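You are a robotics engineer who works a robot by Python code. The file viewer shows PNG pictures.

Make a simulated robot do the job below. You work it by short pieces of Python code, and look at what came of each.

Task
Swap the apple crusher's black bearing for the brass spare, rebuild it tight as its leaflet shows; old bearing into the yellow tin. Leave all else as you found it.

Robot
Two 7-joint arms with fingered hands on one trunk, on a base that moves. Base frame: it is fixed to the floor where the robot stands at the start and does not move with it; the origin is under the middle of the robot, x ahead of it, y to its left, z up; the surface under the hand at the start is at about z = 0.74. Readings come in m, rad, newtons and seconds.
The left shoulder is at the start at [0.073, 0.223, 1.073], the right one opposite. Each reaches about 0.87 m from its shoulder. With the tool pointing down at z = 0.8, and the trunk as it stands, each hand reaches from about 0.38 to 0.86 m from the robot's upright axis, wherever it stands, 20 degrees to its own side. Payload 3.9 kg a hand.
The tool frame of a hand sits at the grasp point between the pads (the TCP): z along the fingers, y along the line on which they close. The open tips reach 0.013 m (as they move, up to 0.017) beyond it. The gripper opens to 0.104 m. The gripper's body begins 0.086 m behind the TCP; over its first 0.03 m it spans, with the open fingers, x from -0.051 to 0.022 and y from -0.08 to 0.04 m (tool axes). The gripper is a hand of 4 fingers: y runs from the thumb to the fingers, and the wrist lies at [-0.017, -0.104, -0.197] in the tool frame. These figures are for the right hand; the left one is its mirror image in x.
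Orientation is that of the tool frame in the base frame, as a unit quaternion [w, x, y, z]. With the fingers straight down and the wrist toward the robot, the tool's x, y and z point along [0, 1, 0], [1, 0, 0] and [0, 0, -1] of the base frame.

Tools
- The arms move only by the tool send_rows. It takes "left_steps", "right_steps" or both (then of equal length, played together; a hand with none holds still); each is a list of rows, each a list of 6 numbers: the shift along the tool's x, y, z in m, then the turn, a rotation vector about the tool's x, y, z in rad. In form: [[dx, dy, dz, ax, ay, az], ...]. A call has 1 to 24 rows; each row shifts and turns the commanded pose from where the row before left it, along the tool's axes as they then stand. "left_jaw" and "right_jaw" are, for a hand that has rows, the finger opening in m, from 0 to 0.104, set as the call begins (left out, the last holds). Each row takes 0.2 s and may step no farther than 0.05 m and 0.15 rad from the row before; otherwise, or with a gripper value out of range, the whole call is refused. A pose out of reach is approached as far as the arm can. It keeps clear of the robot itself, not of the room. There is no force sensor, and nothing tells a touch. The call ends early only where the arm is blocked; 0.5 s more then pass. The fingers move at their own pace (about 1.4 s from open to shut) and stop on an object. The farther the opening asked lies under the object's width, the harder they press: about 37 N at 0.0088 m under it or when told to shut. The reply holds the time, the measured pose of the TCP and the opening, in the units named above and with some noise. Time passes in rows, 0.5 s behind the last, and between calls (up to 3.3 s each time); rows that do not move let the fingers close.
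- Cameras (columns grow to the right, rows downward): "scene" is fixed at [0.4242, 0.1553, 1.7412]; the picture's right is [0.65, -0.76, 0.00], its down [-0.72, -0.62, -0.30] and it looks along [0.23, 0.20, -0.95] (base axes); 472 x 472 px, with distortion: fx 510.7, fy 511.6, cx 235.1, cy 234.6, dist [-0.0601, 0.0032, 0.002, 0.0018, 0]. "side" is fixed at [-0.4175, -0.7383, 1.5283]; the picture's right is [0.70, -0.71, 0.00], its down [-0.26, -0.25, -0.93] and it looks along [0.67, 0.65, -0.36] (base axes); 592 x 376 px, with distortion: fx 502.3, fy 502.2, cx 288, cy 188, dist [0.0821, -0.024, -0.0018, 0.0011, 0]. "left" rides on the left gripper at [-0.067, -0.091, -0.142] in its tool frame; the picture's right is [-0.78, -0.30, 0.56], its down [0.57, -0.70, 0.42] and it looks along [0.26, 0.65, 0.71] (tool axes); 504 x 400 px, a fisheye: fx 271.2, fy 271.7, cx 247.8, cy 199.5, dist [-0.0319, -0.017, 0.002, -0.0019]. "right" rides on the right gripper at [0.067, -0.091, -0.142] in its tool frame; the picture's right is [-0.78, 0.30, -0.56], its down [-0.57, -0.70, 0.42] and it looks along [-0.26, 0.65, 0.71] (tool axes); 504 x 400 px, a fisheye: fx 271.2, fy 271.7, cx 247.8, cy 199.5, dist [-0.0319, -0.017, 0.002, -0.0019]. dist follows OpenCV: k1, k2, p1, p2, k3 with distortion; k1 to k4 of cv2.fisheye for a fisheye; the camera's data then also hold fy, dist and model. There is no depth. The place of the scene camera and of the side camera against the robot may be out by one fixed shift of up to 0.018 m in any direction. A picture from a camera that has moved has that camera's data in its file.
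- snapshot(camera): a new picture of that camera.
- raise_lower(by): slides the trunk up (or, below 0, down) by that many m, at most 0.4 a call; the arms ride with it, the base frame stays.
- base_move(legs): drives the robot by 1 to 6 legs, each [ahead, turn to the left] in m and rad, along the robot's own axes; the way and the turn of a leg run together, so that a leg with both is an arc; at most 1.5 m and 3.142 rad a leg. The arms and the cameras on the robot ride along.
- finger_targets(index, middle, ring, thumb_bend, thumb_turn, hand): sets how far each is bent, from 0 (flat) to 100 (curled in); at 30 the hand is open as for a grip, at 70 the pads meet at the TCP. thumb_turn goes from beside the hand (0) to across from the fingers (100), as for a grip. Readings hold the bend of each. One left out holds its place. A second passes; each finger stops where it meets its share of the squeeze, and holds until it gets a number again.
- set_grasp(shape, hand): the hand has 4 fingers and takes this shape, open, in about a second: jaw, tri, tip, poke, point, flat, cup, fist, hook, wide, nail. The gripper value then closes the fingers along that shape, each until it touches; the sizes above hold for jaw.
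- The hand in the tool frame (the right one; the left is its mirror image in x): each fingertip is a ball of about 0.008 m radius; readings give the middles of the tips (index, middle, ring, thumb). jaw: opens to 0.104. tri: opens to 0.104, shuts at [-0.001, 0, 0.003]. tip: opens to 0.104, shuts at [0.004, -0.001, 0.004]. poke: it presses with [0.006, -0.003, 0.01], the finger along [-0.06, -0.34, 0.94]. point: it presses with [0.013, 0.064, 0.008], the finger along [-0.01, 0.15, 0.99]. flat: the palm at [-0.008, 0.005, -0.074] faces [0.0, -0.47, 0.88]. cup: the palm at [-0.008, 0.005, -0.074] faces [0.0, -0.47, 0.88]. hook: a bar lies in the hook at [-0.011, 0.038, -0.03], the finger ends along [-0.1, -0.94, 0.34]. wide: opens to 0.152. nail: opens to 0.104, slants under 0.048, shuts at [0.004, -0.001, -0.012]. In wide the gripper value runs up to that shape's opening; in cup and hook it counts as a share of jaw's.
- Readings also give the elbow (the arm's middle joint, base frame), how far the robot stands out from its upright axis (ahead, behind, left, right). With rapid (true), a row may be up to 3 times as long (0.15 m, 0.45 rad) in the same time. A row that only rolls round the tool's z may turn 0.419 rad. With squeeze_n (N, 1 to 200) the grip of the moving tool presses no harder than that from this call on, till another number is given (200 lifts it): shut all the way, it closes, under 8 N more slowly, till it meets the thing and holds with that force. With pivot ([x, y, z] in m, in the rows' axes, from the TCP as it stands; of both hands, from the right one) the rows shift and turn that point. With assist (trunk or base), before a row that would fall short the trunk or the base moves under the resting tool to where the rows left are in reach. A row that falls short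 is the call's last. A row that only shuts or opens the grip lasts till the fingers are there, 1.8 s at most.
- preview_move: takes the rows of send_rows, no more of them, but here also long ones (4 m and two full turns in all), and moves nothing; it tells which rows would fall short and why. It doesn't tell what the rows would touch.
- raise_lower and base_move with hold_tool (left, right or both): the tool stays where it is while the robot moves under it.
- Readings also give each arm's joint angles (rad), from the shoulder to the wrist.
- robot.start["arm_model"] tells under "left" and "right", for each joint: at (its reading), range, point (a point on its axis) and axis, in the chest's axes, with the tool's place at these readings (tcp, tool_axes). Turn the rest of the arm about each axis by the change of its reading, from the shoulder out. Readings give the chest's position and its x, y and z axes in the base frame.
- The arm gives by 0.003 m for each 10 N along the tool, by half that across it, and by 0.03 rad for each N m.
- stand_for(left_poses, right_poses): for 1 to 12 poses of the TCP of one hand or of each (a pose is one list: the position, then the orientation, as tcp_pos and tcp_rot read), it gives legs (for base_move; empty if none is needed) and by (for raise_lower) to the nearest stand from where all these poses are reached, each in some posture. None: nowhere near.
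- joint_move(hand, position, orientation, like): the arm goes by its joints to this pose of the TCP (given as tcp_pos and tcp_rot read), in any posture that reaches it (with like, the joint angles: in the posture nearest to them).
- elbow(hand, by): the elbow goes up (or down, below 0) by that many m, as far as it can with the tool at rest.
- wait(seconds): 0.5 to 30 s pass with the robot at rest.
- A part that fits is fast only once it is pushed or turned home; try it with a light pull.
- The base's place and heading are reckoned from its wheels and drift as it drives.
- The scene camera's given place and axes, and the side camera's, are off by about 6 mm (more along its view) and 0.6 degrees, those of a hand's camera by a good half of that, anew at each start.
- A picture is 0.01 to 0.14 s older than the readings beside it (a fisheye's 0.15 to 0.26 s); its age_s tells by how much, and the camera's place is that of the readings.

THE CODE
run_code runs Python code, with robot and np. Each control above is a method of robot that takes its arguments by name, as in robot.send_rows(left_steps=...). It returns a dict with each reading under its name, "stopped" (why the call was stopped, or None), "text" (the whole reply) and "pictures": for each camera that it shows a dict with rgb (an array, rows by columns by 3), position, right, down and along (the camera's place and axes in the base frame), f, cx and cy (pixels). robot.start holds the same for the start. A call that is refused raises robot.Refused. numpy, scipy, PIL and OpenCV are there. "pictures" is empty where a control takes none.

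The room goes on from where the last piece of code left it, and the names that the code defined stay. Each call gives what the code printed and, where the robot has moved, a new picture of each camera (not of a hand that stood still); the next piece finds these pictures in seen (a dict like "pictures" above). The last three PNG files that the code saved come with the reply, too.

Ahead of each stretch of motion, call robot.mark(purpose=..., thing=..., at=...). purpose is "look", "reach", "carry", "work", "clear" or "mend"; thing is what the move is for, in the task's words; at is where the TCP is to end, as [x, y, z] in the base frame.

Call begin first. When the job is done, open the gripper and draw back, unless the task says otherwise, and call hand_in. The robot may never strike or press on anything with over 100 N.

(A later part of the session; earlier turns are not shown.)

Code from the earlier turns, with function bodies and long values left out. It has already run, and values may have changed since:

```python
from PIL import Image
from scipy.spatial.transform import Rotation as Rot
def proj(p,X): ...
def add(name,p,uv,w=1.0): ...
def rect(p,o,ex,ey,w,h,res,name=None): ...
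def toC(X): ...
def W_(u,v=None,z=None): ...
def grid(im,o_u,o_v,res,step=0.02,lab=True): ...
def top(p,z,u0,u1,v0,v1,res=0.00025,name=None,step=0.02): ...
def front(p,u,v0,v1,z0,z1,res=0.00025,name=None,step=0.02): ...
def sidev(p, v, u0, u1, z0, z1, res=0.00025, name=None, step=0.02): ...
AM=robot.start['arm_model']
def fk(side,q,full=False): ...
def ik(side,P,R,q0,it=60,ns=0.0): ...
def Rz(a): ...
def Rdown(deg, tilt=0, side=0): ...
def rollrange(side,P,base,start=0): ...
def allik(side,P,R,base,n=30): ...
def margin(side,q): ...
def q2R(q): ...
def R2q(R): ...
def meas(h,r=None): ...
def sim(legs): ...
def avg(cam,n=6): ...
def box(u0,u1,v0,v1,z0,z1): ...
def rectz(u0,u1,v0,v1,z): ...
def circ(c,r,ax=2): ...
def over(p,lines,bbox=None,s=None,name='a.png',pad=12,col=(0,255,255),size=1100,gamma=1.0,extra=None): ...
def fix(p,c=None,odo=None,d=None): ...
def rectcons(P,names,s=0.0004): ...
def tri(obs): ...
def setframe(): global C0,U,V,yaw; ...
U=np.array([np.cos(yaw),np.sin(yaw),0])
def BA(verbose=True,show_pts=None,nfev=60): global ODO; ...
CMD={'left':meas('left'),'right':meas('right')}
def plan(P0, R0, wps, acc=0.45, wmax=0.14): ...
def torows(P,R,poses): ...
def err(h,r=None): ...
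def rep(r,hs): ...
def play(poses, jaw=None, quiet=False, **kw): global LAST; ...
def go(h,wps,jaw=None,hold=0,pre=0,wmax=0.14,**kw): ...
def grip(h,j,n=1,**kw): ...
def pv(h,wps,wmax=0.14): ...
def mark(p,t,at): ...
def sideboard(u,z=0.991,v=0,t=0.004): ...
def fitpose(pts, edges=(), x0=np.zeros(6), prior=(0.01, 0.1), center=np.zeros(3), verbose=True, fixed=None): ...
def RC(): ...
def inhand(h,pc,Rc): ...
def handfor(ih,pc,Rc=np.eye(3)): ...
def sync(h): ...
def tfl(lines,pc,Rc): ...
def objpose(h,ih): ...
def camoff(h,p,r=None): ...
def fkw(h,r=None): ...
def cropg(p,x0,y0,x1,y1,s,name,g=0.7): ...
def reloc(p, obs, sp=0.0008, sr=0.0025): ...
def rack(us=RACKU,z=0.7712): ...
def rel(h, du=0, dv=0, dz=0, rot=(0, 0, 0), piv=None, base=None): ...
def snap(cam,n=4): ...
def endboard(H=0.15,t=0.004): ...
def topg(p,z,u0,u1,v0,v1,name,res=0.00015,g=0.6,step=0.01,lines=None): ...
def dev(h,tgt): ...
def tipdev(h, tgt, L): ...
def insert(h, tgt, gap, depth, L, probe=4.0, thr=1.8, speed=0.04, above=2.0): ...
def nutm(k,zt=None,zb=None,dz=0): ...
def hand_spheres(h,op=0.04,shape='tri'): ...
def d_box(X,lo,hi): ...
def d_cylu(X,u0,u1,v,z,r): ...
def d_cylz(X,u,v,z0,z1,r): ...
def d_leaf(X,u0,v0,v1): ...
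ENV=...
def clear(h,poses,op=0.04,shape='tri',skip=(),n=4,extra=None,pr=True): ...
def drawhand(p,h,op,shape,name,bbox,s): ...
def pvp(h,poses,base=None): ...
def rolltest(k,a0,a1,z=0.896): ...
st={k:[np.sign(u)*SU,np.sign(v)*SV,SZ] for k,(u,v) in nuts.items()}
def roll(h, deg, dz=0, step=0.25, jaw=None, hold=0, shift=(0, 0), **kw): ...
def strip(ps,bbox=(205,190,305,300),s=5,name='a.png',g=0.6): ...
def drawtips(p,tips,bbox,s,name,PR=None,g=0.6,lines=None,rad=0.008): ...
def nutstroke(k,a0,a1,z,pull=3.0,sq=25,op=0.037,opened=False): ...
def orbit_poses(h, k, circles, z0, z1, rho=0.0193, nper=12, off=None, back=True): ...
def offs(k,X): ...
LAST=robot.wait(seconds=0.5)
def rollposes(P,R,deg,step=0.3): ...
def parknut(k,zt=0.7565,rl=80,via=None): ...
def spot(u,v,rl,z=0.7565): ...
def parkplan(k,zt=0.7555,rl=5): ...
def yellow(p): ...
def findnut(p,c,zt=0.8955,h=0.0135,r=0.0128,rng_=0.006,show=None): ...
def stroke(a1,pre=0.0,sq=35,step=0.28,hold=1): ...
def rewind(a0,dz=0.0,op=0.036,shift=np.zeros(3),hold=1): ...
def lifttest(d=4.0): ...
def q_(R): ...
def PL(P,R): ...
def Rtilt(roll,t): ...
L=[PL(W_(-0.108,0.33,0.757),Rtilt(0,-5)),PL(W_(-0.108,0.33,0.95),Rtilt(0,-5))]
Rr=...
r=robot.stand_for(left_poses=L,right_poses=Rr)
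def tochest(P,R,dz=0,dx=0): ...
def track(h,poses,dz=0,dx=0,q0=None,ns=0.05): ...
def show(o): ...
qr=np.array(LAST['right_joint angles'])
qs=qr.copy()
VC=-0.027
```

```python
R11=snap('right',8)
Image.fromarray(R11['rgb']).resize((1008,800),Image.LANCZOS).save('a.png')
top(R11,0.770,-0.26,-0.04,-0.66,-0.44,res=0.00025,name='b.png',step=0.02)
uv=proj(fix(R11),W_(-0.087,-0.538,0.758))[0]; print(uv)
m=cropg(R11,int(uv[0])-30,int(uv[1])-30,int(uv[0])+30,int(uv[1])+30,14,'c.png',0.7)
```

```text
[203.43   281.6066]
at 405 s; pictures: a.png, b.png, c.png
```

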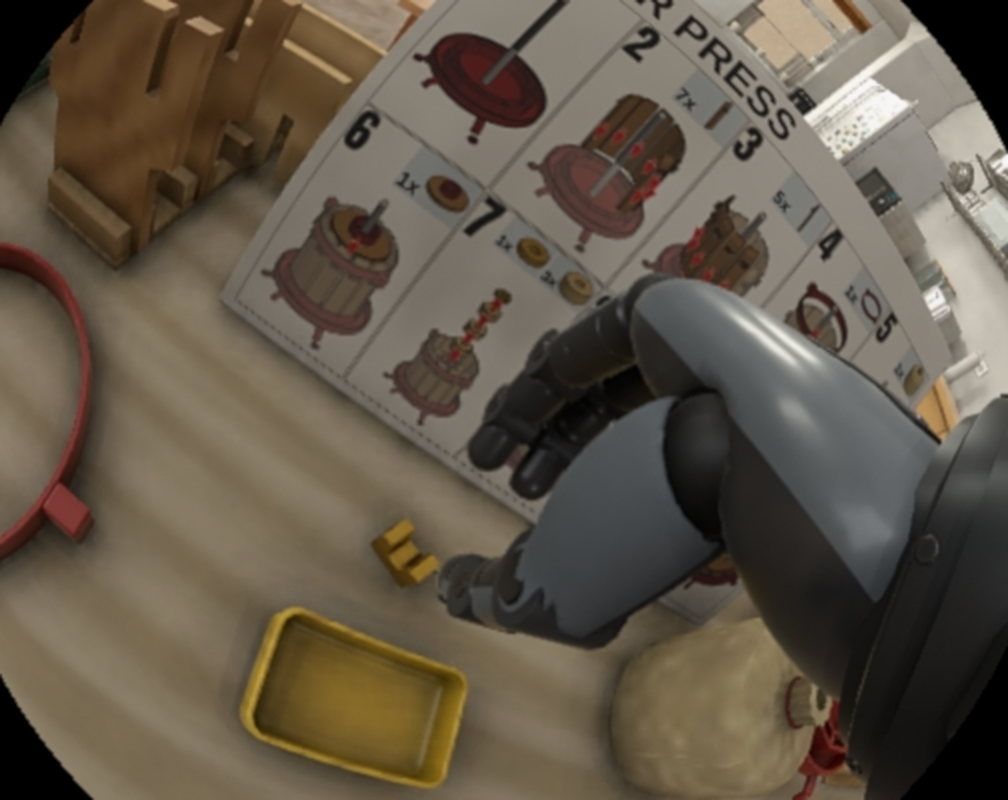

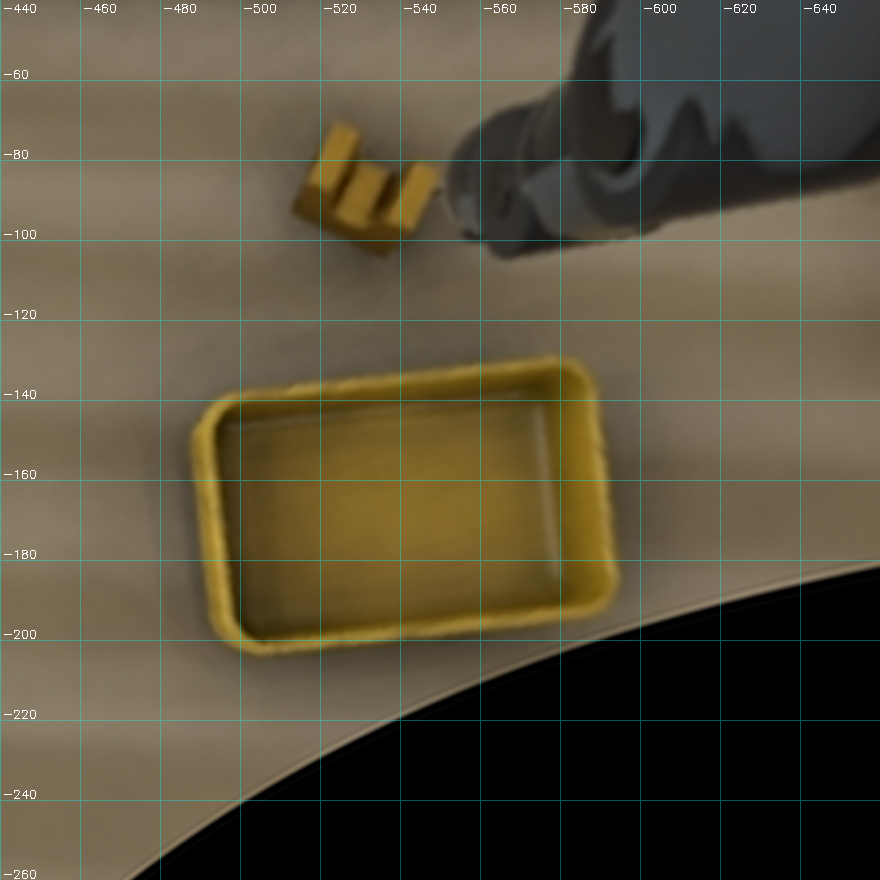

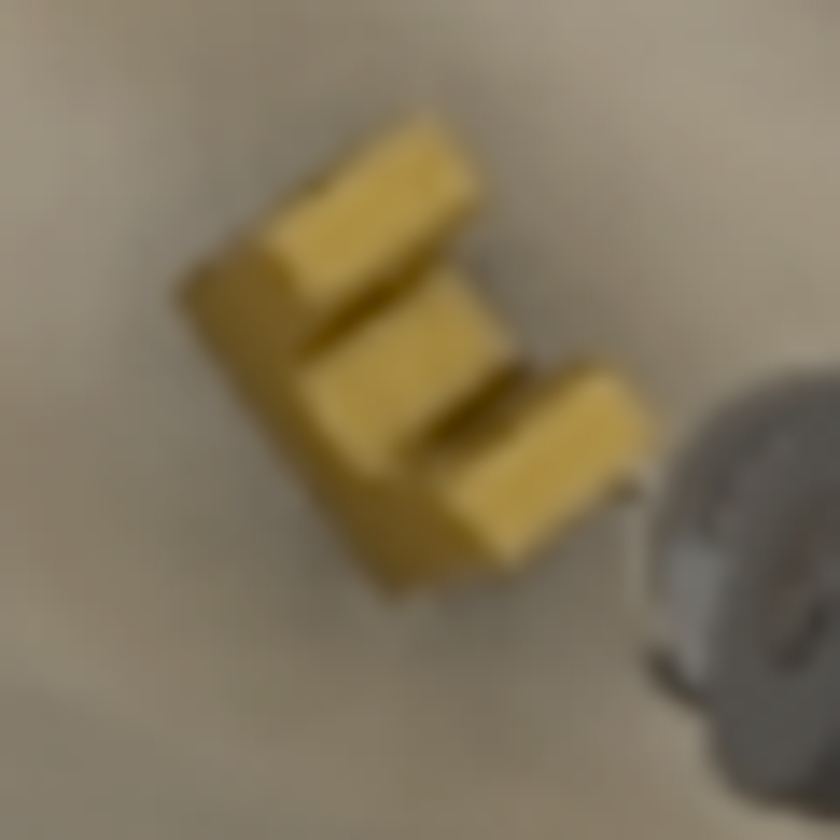

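```python
for dz in (0.2,0.24):
  for q0 in (None,[1.2,0.9,-1.3,2.1,0.8,-1.2,1.7]):
    print('dz',dz,'branch',q0)
    h,s,t='right',-1,15
    ps=[(W_(-0.1,-0.3,1.05),Rtilt(0,8)),(W_(-0.064,s*0.07,0.88),Rtilt(0,t)),(W_(-0.15,s*0.07+VC,0.945),Rtilt(0,t)),(W_(-0.2,s*0.07+VC,0.88),Rtilt(0,t)),(W_(-0.2,s*0.07+VC,0.757),Rtilt(0,t)),(W_(-0.25,s*0.07+VC,0.757),Rtilt(0,t)),(W_(-0.064,0.027,0.95),Rdown(0)),(W_(-0.064,0.027,0.87),Rdown(0)),(W_(-0.12,-0.3,0.96),Rdown(-15)),(W_(-0.165,-0.54,0.78),Rdown(-26)),(W_(-0.085,-0.532,0.765),Rdown(-26))]
    show(track(h,ps,dz,q0=q0))
```

```text
dz 0.2 branch None
     [-0.42  2.33  0.43  2.46 -1.96  0.73 -1.41] e=0.0000 margin 0.05 j4
     [-1.12  2.54  0.98  2.25 -2.3   0.6  -1.05] e=0.1833 margin 0.03 j2
     [-1.12  2.54  1.1   2.41 -2.26  0.79 -0.98] e=0.1197 margin 0.03 j2
     [-1.12  2.54  0.98  2.48 -2.39  0.73 -0.88] e=0.1628 margin 0.03 j2
     [-1.12  2.54  0.83  2.48 -2.48  0.67 -0.87] e=0.2495 margin 0.03 j2
     [-1.12  2.54  0.84  2.48 -2.38  0.64 -0.95] e=0.2564 margin 0.03 j2
     [-1.12  2.54  1.2   2.13 -1.87  0.71 -1.52] e=0.2430 margin 0.03 j2
     [-1.12  2.54  1.08  2.16 -1.95  0.62 -1.47] e=0.2822 margin 0.03 j2
     [-1.12  2.54  0.93  2.38 -2.21  1.12 -0.98] e=0.0161 margin 0.03 j2
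     [-0.77  0.11  0.38  2.1  -2.83  0.82 -2.97] e=0.0010 margin 0.03 j5
     [-0.25  1.32 -0.44  1.92 -2.83  0.85 -1.63] e=0.0078 margin 0.03 j5
dz 0.2 branch [1.2, 0.9, -1.3, 2.1, 0.8, -1.2, 1.7]
     [-0.09 -0.37 -0.34  2.48 -0.51 -1.82  0.09] e=0.0240 margin 0.03 j4
     [-0.23 -0.28 -0.69  1.82 -0.58 -1.15  0.78] e=0.0000 margin 0.13 j2
     [-0.42 -0.13 -0.95  2.18 -0.69 -1.35  0.82] e=0.0000 margin 0.27 j2
     [-0.52  0.06 -1.02  2.11 -0.76 -1.17  1.04] e=0.0000 margin 0.40 j4
     [-0.46  0.12 -0.93  1.76 -0.79 -0.88  1.31] e=0.0000 margin 0.52 j2
     [-0.54  0.18 -1.02  1.79 -0.92 -0.88  1.43] e=0.0000 margin 0.58 j2
     [ 0.31 -0.33 -0.86  1.5  -0.56 -1.63  1.04] e=0.0000 margin 0.07 j2
     [ 0.3  -0.23 -0.93  1.37 -0.5  -1.48  1.2 ] e=0.0000 margin 0.17 j2
     [-0.3   0.29 -0.66  2.47 -0.5  -1.68  0.9 ] e=0.0000 margin 0.05 j4
     [-0.82  0.51 -0.13  2.1  -0.24 -0.81  1.08] e=0.0000 margin 0.34 j1
     [-0.54  0.54 -0.17  1.93 -0.16 -0.9   1.06] e=0.0000 margin 0.58 j4
dz 0.24 branch None
     [ 0.09  1.34 -0.21  2.48 -2.33  1.3  -1.93] e=0.0066 margin 0.03 j4
     [ 0.97  0.63 -1.4   1.82 -2.79  1.2  -1.27] e=0.0000 margin 0.07 j5
     [ 1.06  0.72 -1.46  2.2  -2.75  1.46 -1.1 ] e=0.0000 margin 0.11 j5
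     [ 1.24  0.49 -1.82  2.11 -2.8   1.45 -0.72] e=0.0000 margin 0.06 j5
     [ 1.29  0.13 -2.18  1.7  -2.81  1.24 -0.37] e=0.0000 margin 0.05 j5
     [ 1.27  0.02 -2.21  1.73 -2.79  1.35 -0.29] e=0.0000 margin 0.07 j5
     [ 1.75  0.15 -1.84  1.39 -2.02  1.18 -1.17] e=0.0000 margin 0.55 j2
     [ 1.59  0.02 -1.93  1.21 -2.12  1.1  -1.13] e=0.0000 margin 0.42 j2
     [ 1.89  0.9  -2.28  2.37 -2.38  1.2  -0.61] e=0.0000 margin 0.15 j4
     [ 1.35  1.03 -2.54  1.97 -2.83  1.01 -0.42] e=0.0500 margin 0.03 j3
     [ 1.37  0.97 -2.54  1.78 -2.83  0.83 -0.42] e=0.0244 margin 0.03 j3
dz 0.24 branch [1.2, 0.9, -1.3, 2.1, 0.8, -1.2, 1.7]
     [-0.29 -0.37 -0.39  2.48 -0.47 -1.62  0.08] e=0.0147 margin 0.03 j4
     [-0.24 -0.27 -0.66  1.73 -0.6  -1.04  0.81] e=0.0000 margin 0.13 j2
     [-0.47 -0.11 -0.91  2.1  -0.68 -1.21  0.85] e=0.0000 margin 0.30 j2
     [-0.55  0.06 -0.97  2.01 -0.77 -1.04  1.08] e=0.0000 margin 0.46 j2
     [-0.45  0.08 -0.88  1.61 -0.86 -0.76  1.38] e=0.0000 margin 0.48 j2
     [-0.54  0.13 -0.96  1.64 -0.98 -0.76  1.51] e=0.0000 margin 0.54 j2
     [ 0.25 -0.33 -0.86  1.43 -0.6  -1.53  1.07] e=0.0000 margin 0.07 j2
     [ 0.27 -0.24 -0.93  1.27 -0.53 -1.37  1.25] e=0.0000 margin 0.16 j2
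     [-0.36  0.33 -0.66  2.39 -0.5  -1.55  0.97] e=0.0000 margin 0.13 j4
     [-0.76  0.54 -0.19  1.96 -0.32 -0.73  1.2 ] e=0.0000 margin 0.39 j1
     [-0.49  0.56 -0.24  1.79 -0.22 -0.81  1.18] e=0.0000 margin 0.66 j1
at 405 s; pictures: none, as the robot has not moved
```

```python
mark('mend','front bar',W_(-0.0640,0.0705,0.8815))
go('left',[(*rel('left',dz=-4.5,dv=-0.5),0.02)],quiet=True)
grip('left',0.038)
mark('reach','front bar',W_(-0.064,-0.07,0.88))
r=robot.raise_lower(by=0.24,hold_tool='left'); LAST=r; print(r['text'][:1300])
print(err('left'))
```

```text
left t=407.2 C=[-63.6  70.5 880.9] roll=-0.1 err mm=[ 1.   0.5 -0.3] deg=[-0.1 -0.1 -0.1] open=0.0387 q=[ 2.    1.65 -2.23  2.5   0.85 -0.75  1.4 ] 
time_s: 411.5
left_tcp_pos: [0.6119, 0.2946, 0.8805]
left_tcp_rot: [0.022, 0.736, 0.677, -0.022]
left_opening: 0.039
left_shape: tri
left_bend: [55.0, 55.0, 95.0, 54.0, 100.0]
left_fingertips: [[-0.0098, 0.0275, 0.0034], [0.0111, 0.0269, 0.0038], [0.03, -0.0067, -0.0534], [0.0008, -0.0275, 0.0029]]
left_joint angles: [1.25, 1.222, -2.124, 2.021, -0.045, -0.627, 2.044]
left_elbow: [0.3689, 0.5455, 1.3152]
right_tcp_pos: [0.5241, -0.2932, 1.1081]
right_tcp_rot: [-0.001, 0.735, 0.678, 0.001]
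right_opening: 0.0316
right_shape: jaw
right_bend: [59.0, 58.0, 59.0, 58.0, 100.0]
right_fingertips: [[0.0094, 0.0227, 0.0043], [-0.011, 0.022, 0.004], [-0.031, 0.0232, 0.0008], [0.0002, -0.0246, 0.0037]]
right_joint angles: [1.035, 2.555, -1.492, 2.391, -1.471, 0.442, -2.817]
right_elbow: [0.1252, -0.3572, 1.4697]
trunk travel left (down, up): [-0.765, 0.175]
robot x, y, heading: [0.142, 0.0747, 0.083]
stands out: [0.557, 0.243, 0.528, 0.515]
chest position: [0.1394, 0.0748, 1.3099]
chest axes: [[0.9967, 0.081, -0.0002], [-0.081, 0.9967, 0.0001], [0.0002, 0.0, 1.0]]
(array([ 0.4327,  0.7832, -0.7   ]), array([-0.0611, -0.1486, -0.0701]))
at 411 s; pictures: scene, right, left, side
```

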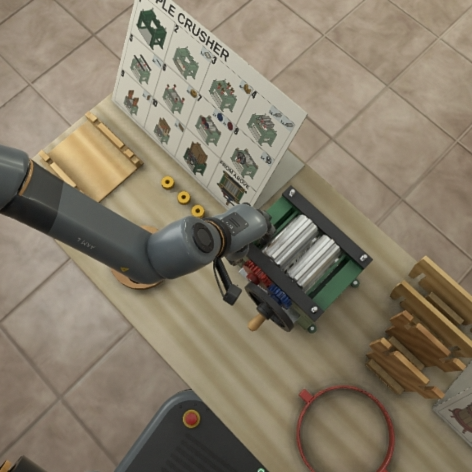

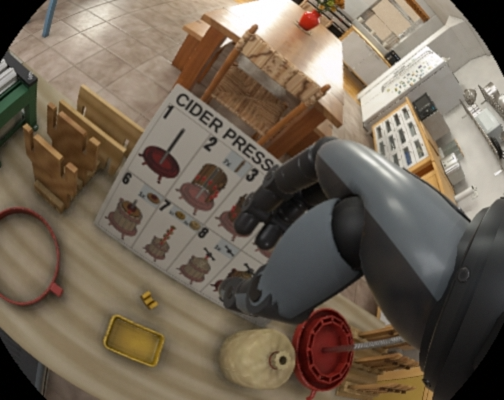

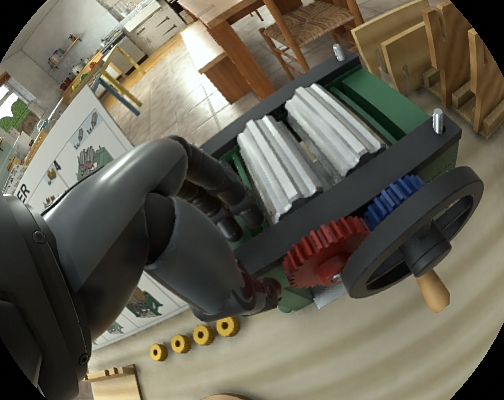

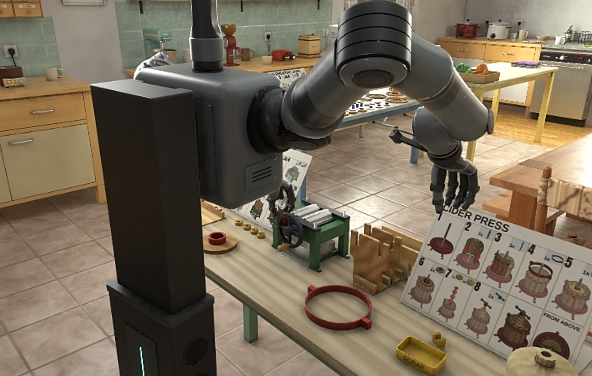

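```python
R12=snap('right',6); SD2=snap('side',8)
sync('right')
TR=20
def tobase(P,R):
    c=np.array(LAST['chest position']); A=np.array(LAST['chest axes']); return c+A.T@P, A.T@R
qr=np.array(LAST['right_joint angles'])
Pg=W_(-0.085,-0.135,1.0); Rg=Rtilt(0,TR)
for q0 in ([0.8,0.65,-1.5,1.95,0.06,-1.25,2.04],[0.5,1.0,-1.2,2.2,0.1,-1.3,1.9],[1.0,0.65,-1.4,1.85,-2.7,1.2,-1.3]):
    qg,e=ik('right',*tochest(Pg,Rg),q0,it=100); print(qg.round(2),e)
    ps=[tobase(*fk('right',qr+(qg-qr)*t)) for t in np.linspace(0,1,11)]
    for P,R in ps: print('   ',(toC(P)*1000).round(0),np.degrees(np.arccos(-R[2,2])).round(0))
    clear('right',ps,0.03,shape='jaw')
```

```text
[ 0.76  0.99 -1.41  2.39  0.15 -1.32  2.01] 2.2902066549384678e-05
    [-103. -521. 1108.] 0.0
    [ -66. -427. 1122.] 32.0
    [ -33. -357. 1152.] 62.0
    [  -2. -315. 1180.] 88.0
    [  25. -296. 1189.] 103.0
    [  43. -286. 1174.] 101.0
    [  44. -273. 1138.] 85.0
    [  28. -248. 1093.] 60.0
    [  -3. -213. 1052.] 35.0
    [ -42. -173. 1021.] 15.0
    [ -85. -135. 1000.] 20.0
clear: rackends 80mm(row 10, z4) | wheel 108mm(row 10, z3) | barF 112mm(row 10, z4) | frame 128mm(row 10, z4)
[ 0.56  0.9  -1.23  2.38  0.1  -1.37  1.85] 1.8224457443334369e-06
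    [-103. -521. 1108.] 0.0
    [ -66. -426. 1119.] 31.0
    [ -35. -352. 1146.] 60.0
    [  -6. -306. 1173.] 87.0
    [  21. -285. 1184.] 103.0
    [  39. -276. 1171.] 104.0
    [  42. -265. 1137.] 88.0
    [  27. -244. 1092.] 64.0
    [  -3. -213. 1050.] 37.0
    [ -42. -174. 1019.] 16.0
    [ -85. -135. 1000.] 20.0
clear: rackends 80mm(row 10, z4) | wheel 108mm(row 10, z3) | barF 112mm(row 10, z4) | frame 128mm(row 10, z4)
[ 1.05  1.03 -1.28  2.26 -2.58  1.23 -1.25] 5.989162258261829e-05
    [-103. -521. 1108.] 0.0
    [-103. -491. 1080.] 5.0
    [-102. -461. 1056.] 9.0
    [-101. -431. 1035.] 11.0
    [ -98. -400. 1018.] 12.0
    [ -93. -366. 1003.] 12.0
    [ -88. -328.  992.] 11.0
    [ -84. -285.  986.] 11.0
    [ -81. -239.  984.] 11.0
    [ -81. -188.  989.] 14.0
    [ -85. -135. 1000.] 20.0
clear: rackends 61mm(row 8, z4) | wheel 108mm(row 10, z3) | barF 112mm(row 10, z4) | frame 128mm(row 10, z4)
at 411 s; pictures: none, as the robot has not moved
```

```python
def pvl(h,poses):
    r=robot.preview_move(**{h+'_steps':torows(*CMD[h],poses)}); print(r['text'][:900].split('fingertips at')[0]); return r
Rg=Rtilt(0,TR)
A=[(W_(-0.085,-0.2,1.0),Rg),(W_(-0.064,-0.085,0.93),Rg),(W_(-0.064,-0.07,0.88),Rg)]
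pvl('right',A)
B=[(W_(-0.064,-0.07,0.945),Rg),(W_(-0.15,-0.097,0.945),Rg),(W_(-0.2,-0.097,0.88),Rg),(W_(-0.25,-0.097,0.80),Rg),(W_(-0.25,-0.097,0.757),Rg)]
pvl('right',A+B)
Cc=[(W_(-0.2,-0.097,0.9),Rg),(W_(-0.1,-0.1,0.96),Rg),(W_(0.064,-0.07,0.94),Rg),(W_(0.064,-0.07,0.88),Rg),(W_(0.064,-0.07,0.945),Rg),(W_(-0.15,-0.097,0.945),Rg),(W_(-0.2,-0.097,0.757),Rg)]
pvl('right',A+B+Cc)
D=[(W_(-0.15,-0.12,0.95),Rdown(0)),(W_(-0.12,-0.3,0.96),Rdown(-15)),(W_(-0.165,-0.54,0.85),Rdown(-26)),(W_(-0.165,-0.54,0.78),Rdown(-26)),(W_(-0.085,-0.532,0.82),Rdown(-26)),(W_(-0.085,-0.532,0.765),Rdown(-26))]
pvl('right',A+B+Cc+D)
Rl=CMD['left'][1]
pvl('left',[(W_(-0.064,0.07,0.945),Rl),(W_(-0.15,0.043,0.945),Rl),(W_(-0.2,0.043,0.88),Rl),(W_(-0.25,0.043,0.8),Rl),(W_(-0.25,0.043,0.757),Rl)])
```

```text
every row is in reach
right 
every row is in reach
right 
every row is in reach
right 
right hand would fall short: row 18, 19, 20, 21 (row 18: joint 3, 5 at its end (1 is at the shoulder); short by 0.11 m and 0.087 rad; another posture of the arm reaches the last pose; with assist the robot looks for a place from which the rows are in reach)
right 
every row is in reach
left
at 411 s; pictures: scene, side
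```

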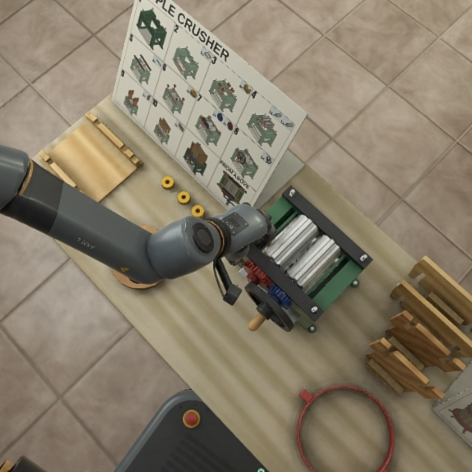

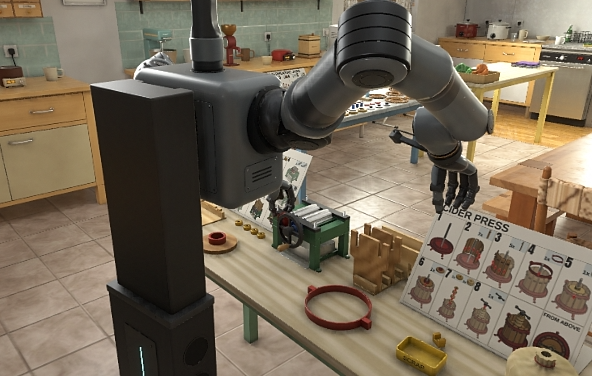

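```python
mark('reach','front bar',W_(-0.064,-0.07,0.88))
r=robot.set_grasp(shape='tip',hand='right'); print(r['right_fingertips'])
qg=[0.76,0.99,-1.41,2.39,0.15,-1.32,2.01]
Pg=W_(-0.075,-0.125,0.99)
r=robot.joint_move(hand='right',position=[float(x) for x in Pg],orientation=[float(x) for x in q_(Rg)],like=qg); LAST=r; print(r['stopped']); 
CMD['right']=(Pg,Rg); rep(r,{'right':0,'left':0}); print(r['right_fingertips'])
```

```text
[[0.0119, 0.0541, 0.0044], [-0.0104, -0.0031, -0.0429], [-0.0301, -0.0082, -0.0508], [0.001, -0.06, 0.0016]]
None
right t=417.9 C=[ -74.3 -124.7  990.6] roll=0.3 err mm=[0.7 0.3 0.6] deg=[-0.   0.2  0.3] open=0.0944 q=[ 0.71  0.92 -1.36  2.32  0.14 -1.31  1.95] 
left t=417.9 C=[-63.   71.2 881.8] roll=-0.1 err mm=[1.6 1.2 0.6] deg=[-0.1 -0.1 -0.1] open=0.0390 q=[ 1.24  1.22 -2.12  2.02 -0.05 -0.63  2.05] 
[[0.0119, 0.0552, 0.004], [-0.0112, -0.0033, -0.0454], [-0.03, -0.0065, -0.0523], [0.001, -0.06, 0.0016]]
at 418 s; pictures: scene, right, side
```

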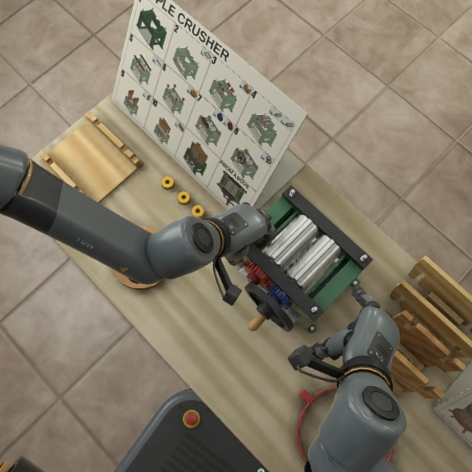

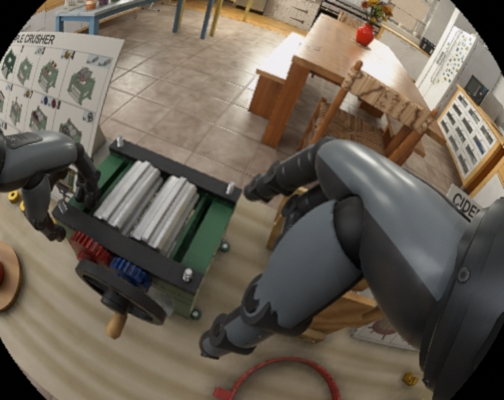

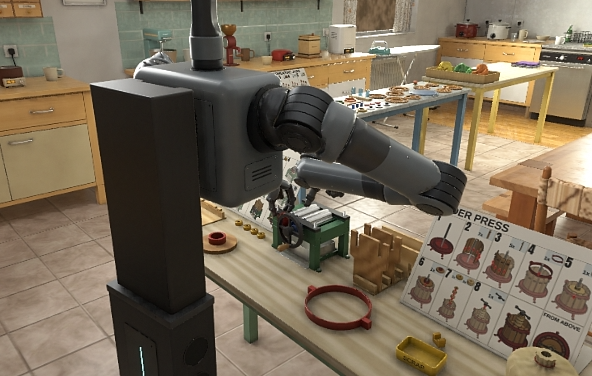

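```python
print(LAST['right_elbow'])
R13=snap('right',6)
over(R13,box(-0.0753,-0.0523,-0.098,0.098,0.870,0.882)+box(0.0753,0.0523,-0.098,0.098,0.870,0.882)+sum([circ([st[k][0],st[k][1],0.897],0.003) for k in st],[]),name='a.png',gamma=0.6,pad=20)
for vv in (-0.074,-0.078,-0.082):
    for t in (15,20):
        print(vv,t,end=' '); clear('right',[(W_(-0.064,vv,0.8805),Rtilt(0,t))],0.037,skip=['table','barF'],n=4)
```

```text
[0.4272, -0.3183, 1.1815]
a.png right cv(30,115,4)
-0.074 15 clear: wheel 0mm(row 0, z-14) | frame 1mm(row 0, z4) | rollR 5mm(row 0, z4) | blue 15mm(row 0, z3)
-0.074 20 clear: frame -0mm(row 0, z4) | wheel 1mm(row 0, z-14) | rollR 6mm(row 0, z4) | blue 15mm(row 0, z3)
-0.078 15 clear: frame 1mm(row 0, z4) | wheel 2mm(row 0, z-14) | rollR 9mm(row 0, z4) | blue 19mm(row 0, z3)
-0.078 20 clear: frame -0mm(row 0, z4) | wheel 3mm(row 0, z-14) | rollR 9mm(row 0, z4) | blue 19mm(row 0, z3)
-0.082 15 clear: frame 1mm(row 0, z4) | wheel 4mm(row 0, z-5) | rollR 13mm(row 0, z4) | blue 23mm(row 0, z3)
-0.082 20 clear: frame -0mm(row 0, z4) | wheel 4mm(row 0, z-5) | rollR 13mm(row 0, z4) | blue 23mm(row 0, z3)
at 420 s; pictures: a.png
```

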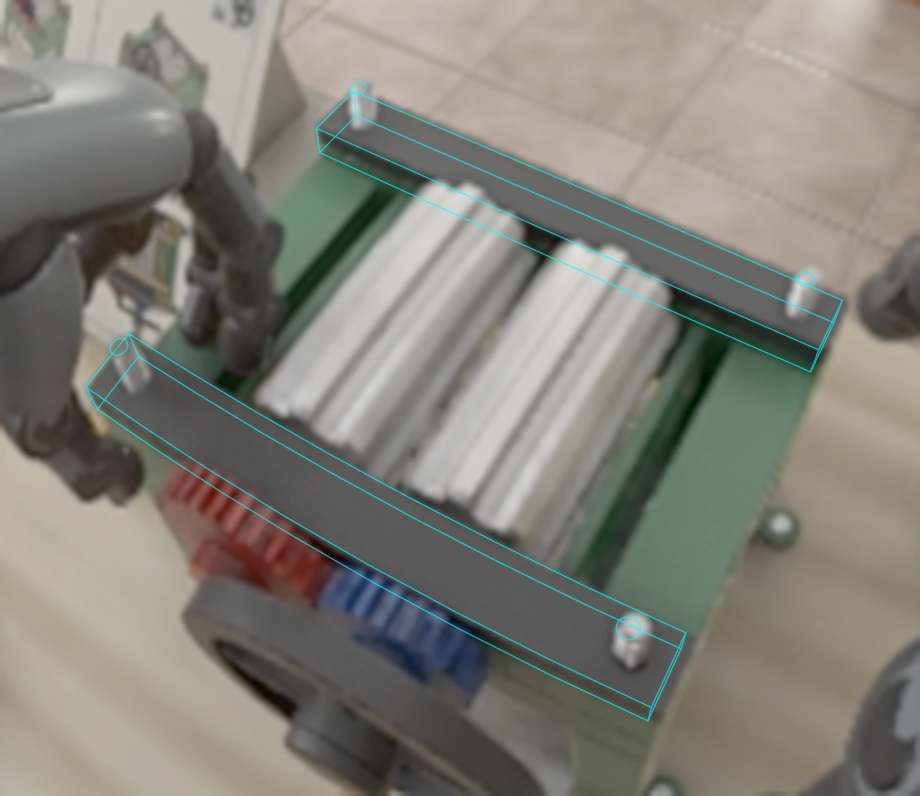

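```python
TR=15; Rg=Rtilt(0,TR); Pg=W_(-0.0636,-0.081,0.8790)
w=[(Pg-Rg[:,2]*0.06+0.002*U,Rg,0.06,0.01),(Pg-Rg[:,2]*0.02,None,0.06,0.002),(Pg,None,0.03)]
ps=plan(*CMD['right'],w); clear('right',ps,0.037,skip=['table','barF']); pv('right',w)
go('right',w,jaw=0.037,hold=1); print(LAST['right_fingertips'])
pr=snap('right'); pl=snap('left')
strip([pr],bbox=(150,170,310,330),s=5,name='a.png'); strip([pl],bbox=(370,60,500,190),s=6,name='b.png')
```

```text
clear: frame -1mm(row 11, z4) | wheel 4mm(row 11, z-5) | rollR 11mm(row 11, z4) | blue 22mm(row 11, z3)
12 rows: every row is in reach
right fingertips at the last pose, as now bent (base frame): [[0.657, 0.151, 0.878], [0.595, 0.121, 0.92], [0.589, 0.101, 0.922], [0.54, 0.148, 0.878]]
right t=425.4 C=[-63.4 -80.5 878.9] roll=0.0 err mm=[ 0.2  0.5 -0.1] deg=[ 0.  -0.1  0. ] open=0.0357 q=[ 0.7   0.64 -1.5   1.91  0.02 -1.24  1.99] 
[[0.0096, 0.0256, 0.0039], [-0.0109, -0.0031, -0.0458], [-0.0305, -0.0069, -0.0534], [-0.0002, -0.0273, 0.0024]]
at 425 s; pictures: scene, right, side, a.png, b.png
```

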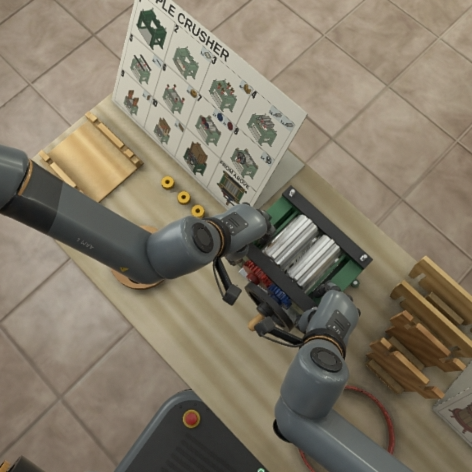

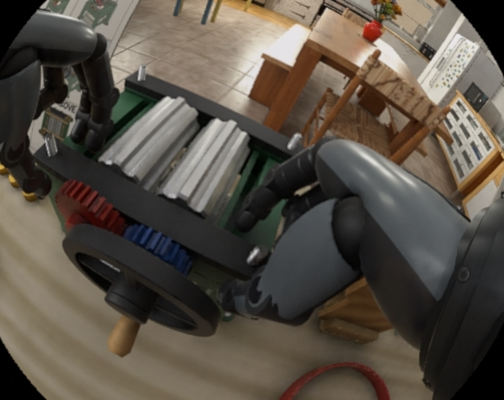

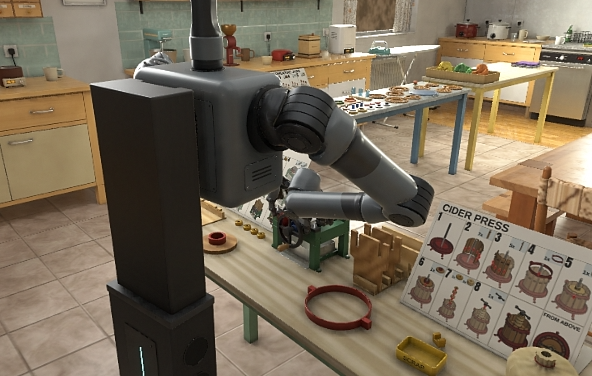

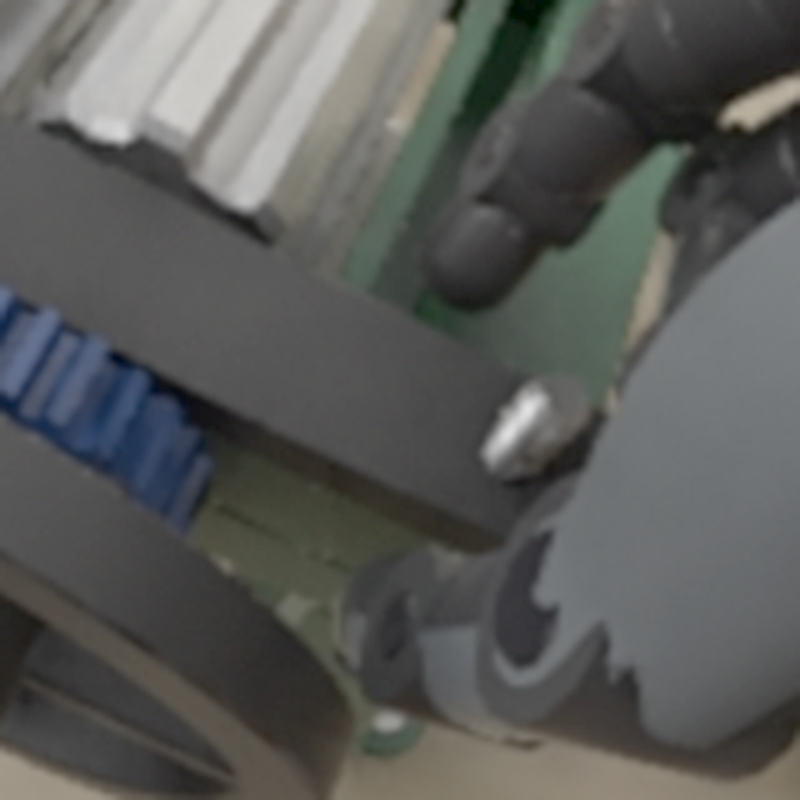

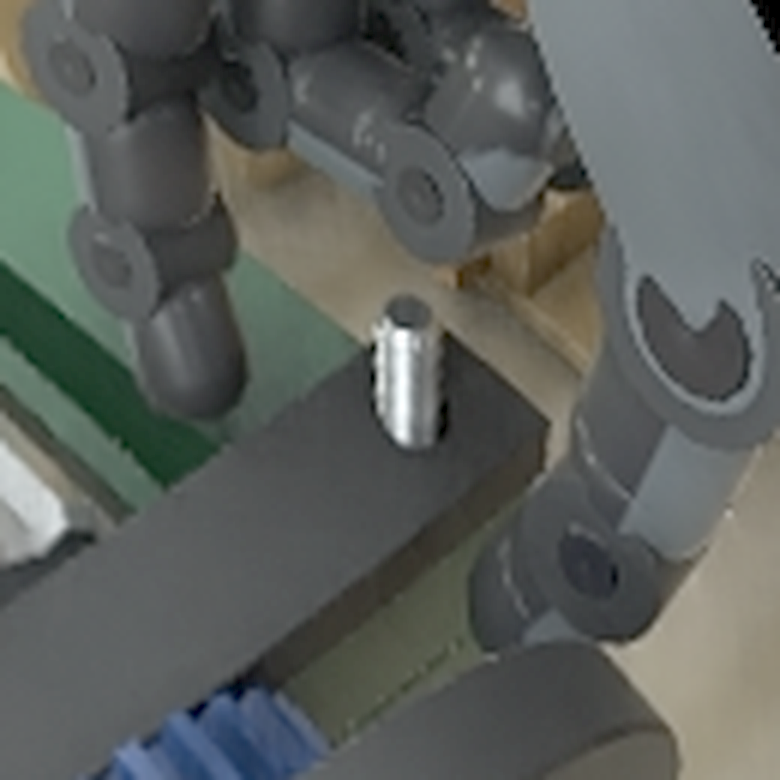

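```python
def plan2(wps):
    # wps: (offset in C axes from the present commanded pose [m], speed, blend): the same shift for both hands
    P0,R0=CMD['left']; ps=plan(P0,R0,[(P0+RC()@np.array(w[0],float),None,*w[1:]) for w in wps])
    return {h:[(CMD[h][0]+p[0]-P0,CMD[h][1]) for p in ps] for h in ('left','right')}
def go2(wps,hold=0,jaw=None,**kw):
    d=plan2(wps); return play({h:p+p[-1:]*hold for h,p in d.items()},{'left':jaw,'right':jaw},**kw)
def grip2(j,**kw): return play({h:[CMD[h]] for h in ('left','right')},{'left':j,'right':j},**kw)
def pv2(wps):
    d=plan2(wps); a={}
    for h,ps in d.items():
        N=len(ps)
        if N>24: ps=[ps[i] for i in np.linspace(0,N-1,25).round().astype(int)[1:]]
        a[h+'_steps']=torows(*CMD[h],ps)
    r=robot.preview_move(**a); print(N,'rows:',r['text'].split('fingertips at')[0][:500]); return d
r=grip2(0.0,squeeze_n=25); print(r['left_fingertips'],r['right_fingertips'])
BARG={'F':{h:CMD[h] for h in CMD}}; BARM={'F':{h:meas(h) for h in CMD}}
PB0=(snap('left'),snap('right'))
mark('carry','front bar',W_(-0.25,0.043,0.758))
go2([((0,0,0.012),0.015)],hold=1)
PB1=(snap('left'),snap('right'))
strip([PB0[0],PB1[0]],bbox=(370,60,500,190),s=6,name='a.png'); strip([PB0[1],PB1[1]],bbox=(10,90,140,220),s=6,name='b.png')
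```

```text
left t=427.7 C=[-61.9  70.2 881.8] roll=0.1 err mm=[2.7 0.2 0.6] deg=[-0.1 -0.2  0.1] open=0.0168 q=[ 1.24  1.22 -2.12  2.02 -0.05 -0.63  2.05] 
right t=427.7 C=[-62.9 -80.3 878.5] roll=-0.3 err mm=[ 0.7  0.7 -0.5] deg=[-0.   0.  -0.3] open=0.0181 q=[ 0.7   0.64 -1.5   1.91  0.02 -1.24  1.99] 
[[-0.0087, 0.0152, 0.0036], [0.0116, 0.0149, 0.0028], [0.03, -0.0065, -0.063], [0.0001, -0.0195, 0.0022]] [[0.008, 0.0156, 0.004], [-0.0111, -0.0017, -0.0574], [-0.0297, -0.0049, -0.0638], [-0.0004, -0.017, 0.0033]]
left t=428.9 C=[-62.   70.1 892.8] roll=0.1 err mm=[ 2.6  0.1 -0.4] deg=[-0.1 -0.1  0.1] open=0.0168 q=[ 1.27  1.24 -2.12  2.05 -0.02 -0.63  2.02] 
right t=428.9 C=[-62.5 -80.6 889.5] roll=-0.4 err mm=[ 1.1  0.4 -1.5] deg=[-0.   0.  -0.4] open=0.0181 q=[ 0.7   0.65 -1.48  1.94  0.04 -1.26  1.98]
at 429 s; pictures: scene, right, left, side, a.png, b.png
```

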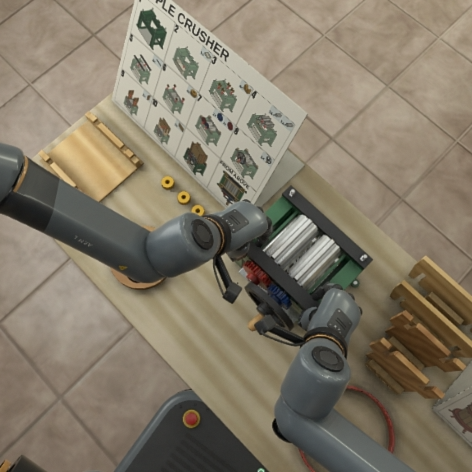

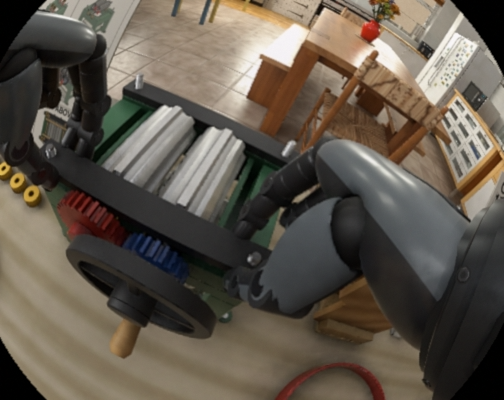

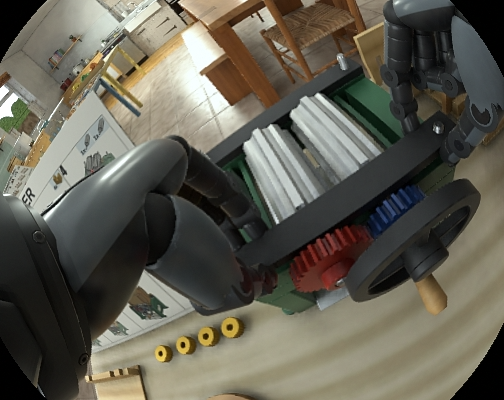

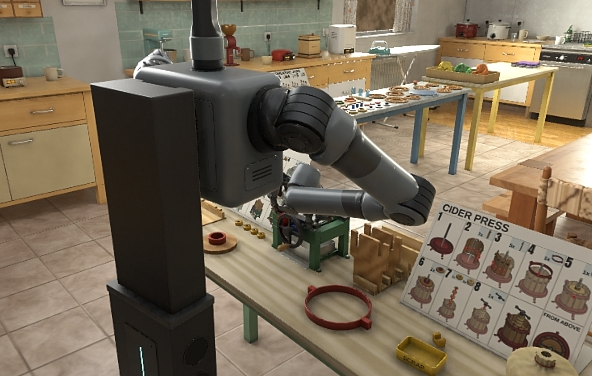

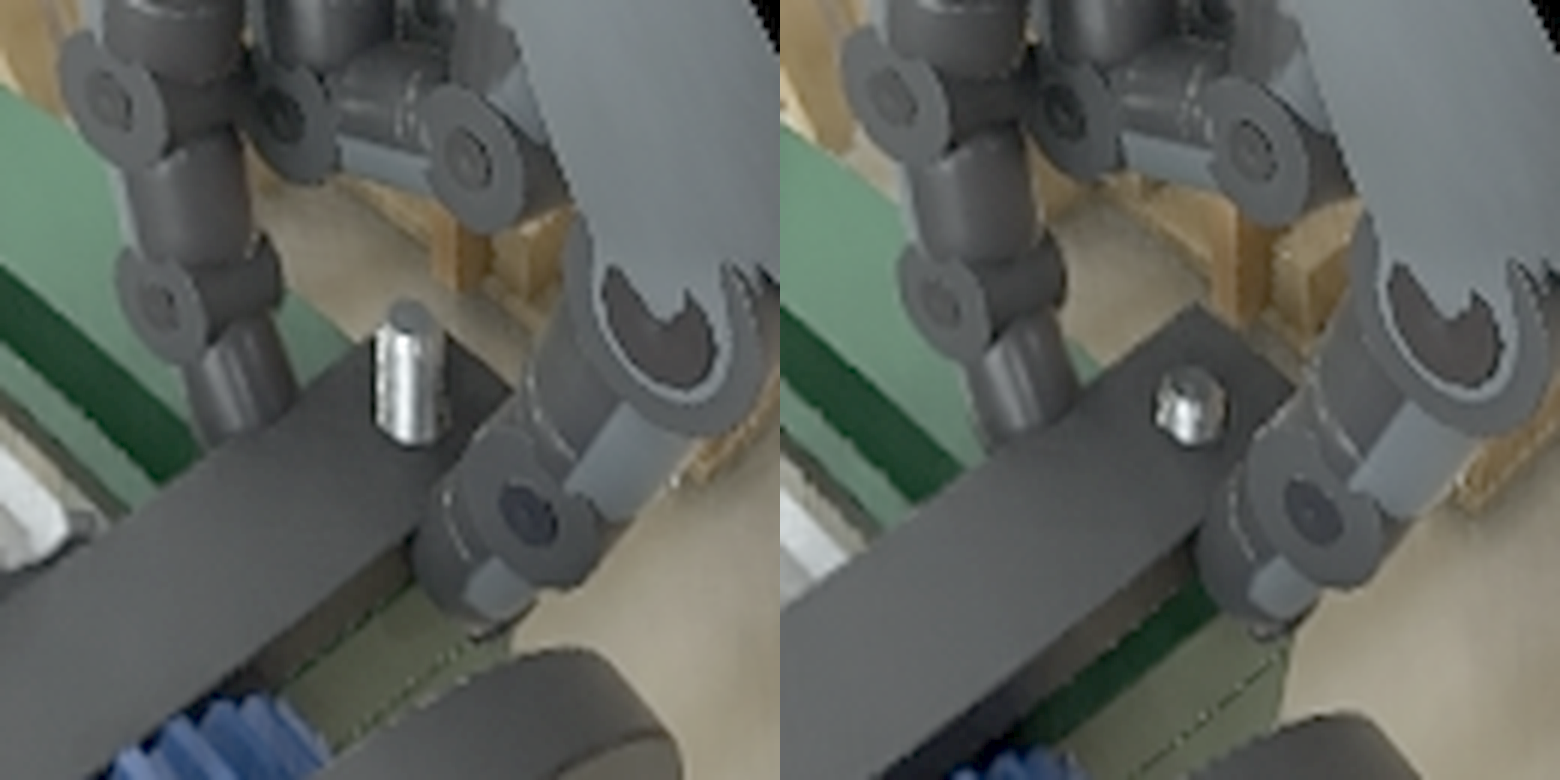

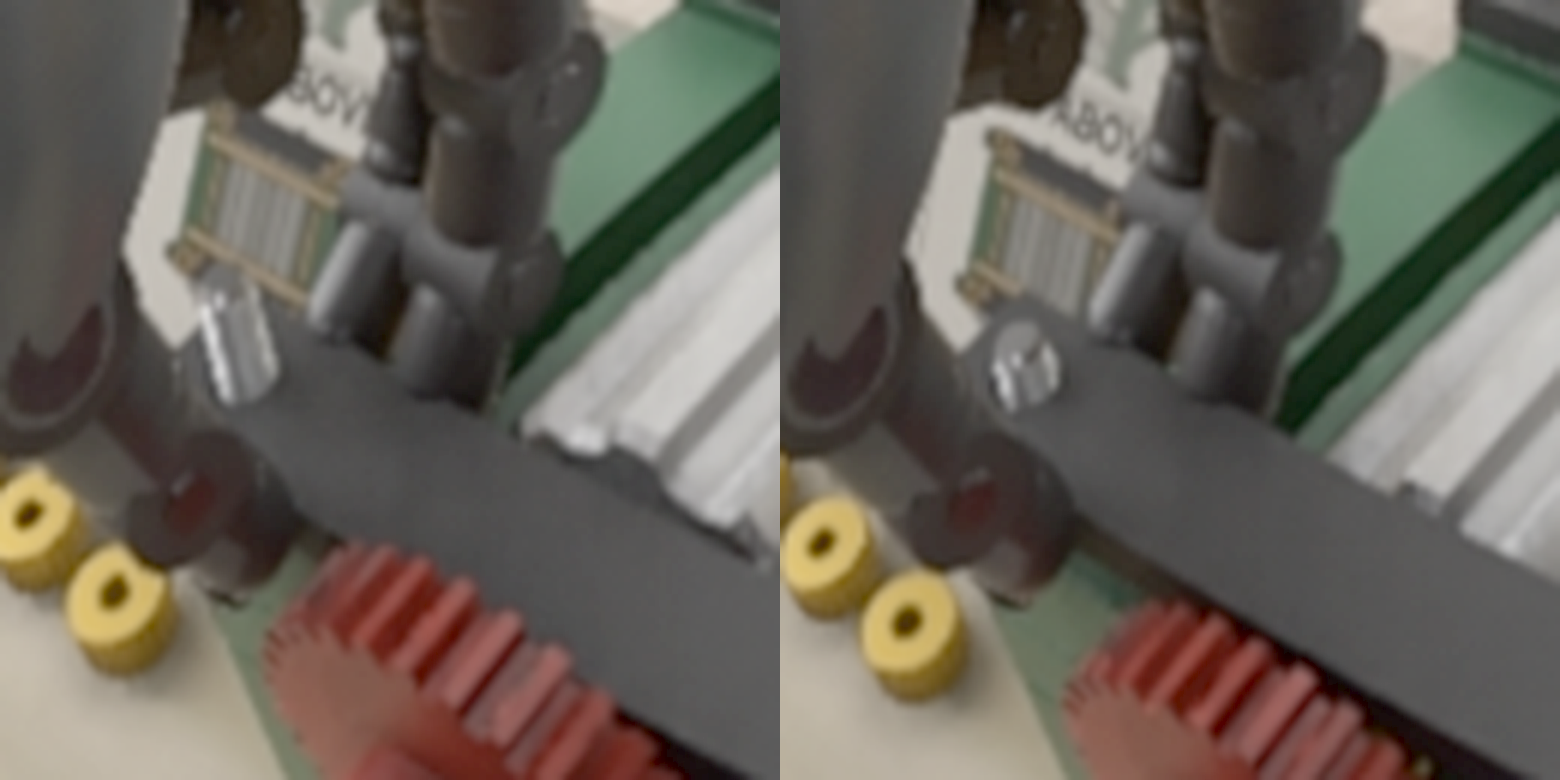

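```python
du=-0.25+0.0638
wp=[((0,0,0.022),0.025,0.003),((0,0,0.056),0.1,0.02),((-0.11,-0.02,0.056),0.15,0.05),((du,VC,-0.07),0.15,0.03),((du,VC,-0.125),0.08,0.002),((du,VC,-0.1335),0.02)]
d=pv2(wp)
for h in d: clear(h,d[h][4:],0.022,skip=['table','barF'])
def barclear(d,h='left',off=(0,0,0),skip=('table','barF')):
    g=np.array([[a,b,c] for a in(-0.0115,0.0115) for b in np.linspace(-0.098,0.098,41) for c in (0.870,0.882)]); res={}
    for i,(P,R) in enumerate(d[h]):
        X=g+np.array(off)+toC(P)-toC(BARG[KB][h][0])
        for k,f in ENV.items():
            if k in skip: continue
            m=f(X).min()
            if k not in res or m<res[k][0]: res[k]=(m,i)
    print('bar:',' | '.join('%s %.0f(row %d)'%(k,v[0]*1000,v[1]) for k,v in sorted(res.items(),key=lambda t:t[1][0])[:5]))
KB='F'; barclear({'left':d['left'][7:]},off=(-0.0638,0,0))
```

```text
20 rows: every row is in reach
left 
clear: red 32mm(row 0, z3) | rollL 33mm(row 0, z4) | wheel 46mm(row 4, z4) | frame 49mm(row 0, z4)
clear: wheel 24mm(row 0, z3) | hoop 32mm(row 15, z-48) | rollR 38mm(row 0, z4) | frame 44mm(row 0, z4)
bar: wheel 19(row 0) | red 48(row 0) | blue 55(row 0) | hoop 64(row 10) | rollR 79(row 0)
at 429 s; pictures: scene, side
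```

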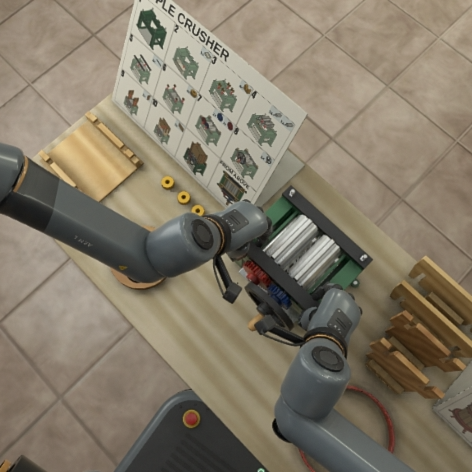

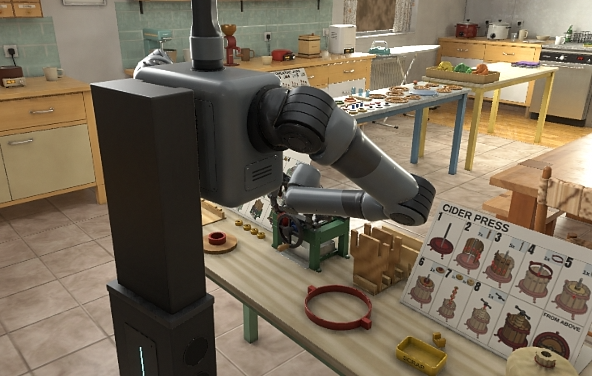

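```python
go2([((0,0,0.020),0.025)],hold=1)
PB2=(snap('left'),snap('right')); BARUP={'F':{h:(CMD[h],meas(h)) for h in CMD}}
ok=LAST['left_opening']>0.012 and LAST['right_opening']>0.012 and abs(err('left')[0][2])<3 and abs(err('right')[0][2])<3
strip([PB2[0]],bbox=(370,60,500,190),s=6,name='a.png'); strip([PB2[1]],bbox=(10,90,310,330),s=3,name='b.png')
if ok:
    wp=[((0,0,0.036),0.1,0.02),((-0.11,-0.02,0.036),0.13,0.05),((du,VC,-0.09),0.13,0.03),((du,VC,-0.145),0.08,0.002),((du,VC,-0.1535),0.02)]
    go2(wp,hold=1); print(LAST['left_fingertips'],LAST['right_fingertips'])
```

```text
left t=430.2 C=[-63.6  69.4 913.3] roll=0.2 err mm=[ 1.  -0.6  0.1] deg=[-0.1 -0.1  0.2] open=0.0161 q=[ 1.31  1.28 -2.13  2.11  0.03 -0.64  1.98] 
right t=430.2 C=[-64.3 -80.1 911.6] roll=-0.3 err mm=[-0.7  0.9  0.6] deg=[-0.   0.  -0.3] open=0.0181 q=[ 0.73  0.66 -1.47  2.    0.07 -1.3   1.97] 
left t=434.0 C=[-248.6   42.8  759.3] roll=0.0 err mm=[ 2.2 -0.2 -0.4] deg=[-0.1 -0.2  0. ] open=0.0158 q=[ 0.7   1.13 -2.11  1.94 -0.65 -0.89  2.33] 
right t=434.0 C=[-250.3 -107.5  757.5] roll=-0.3 err mm=[-0.5  0.5 -0. ] deg=[-0.   0.  -0.3] open=0.0181 q=[ 0.45  0.52 -1.86  1.77 -0.43 -1.31  2.35] 
[[-0.008, 0.0145, 0.0037], [0.0116, 0.0149, 0.0028], [0.0303, -0.0035, -0.0649], [-0.0006, -0.0203, 0.0022]] [[0.008, 0.0156, 0.004], [-0.0111, -0.0017, -0.0574], [-0.0297, -0.0049, -0.0638], [-0.0013, -0.0169, 0.0029]]
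at 434 s; pictures: scene, right, left, side, a.png, b.png
```

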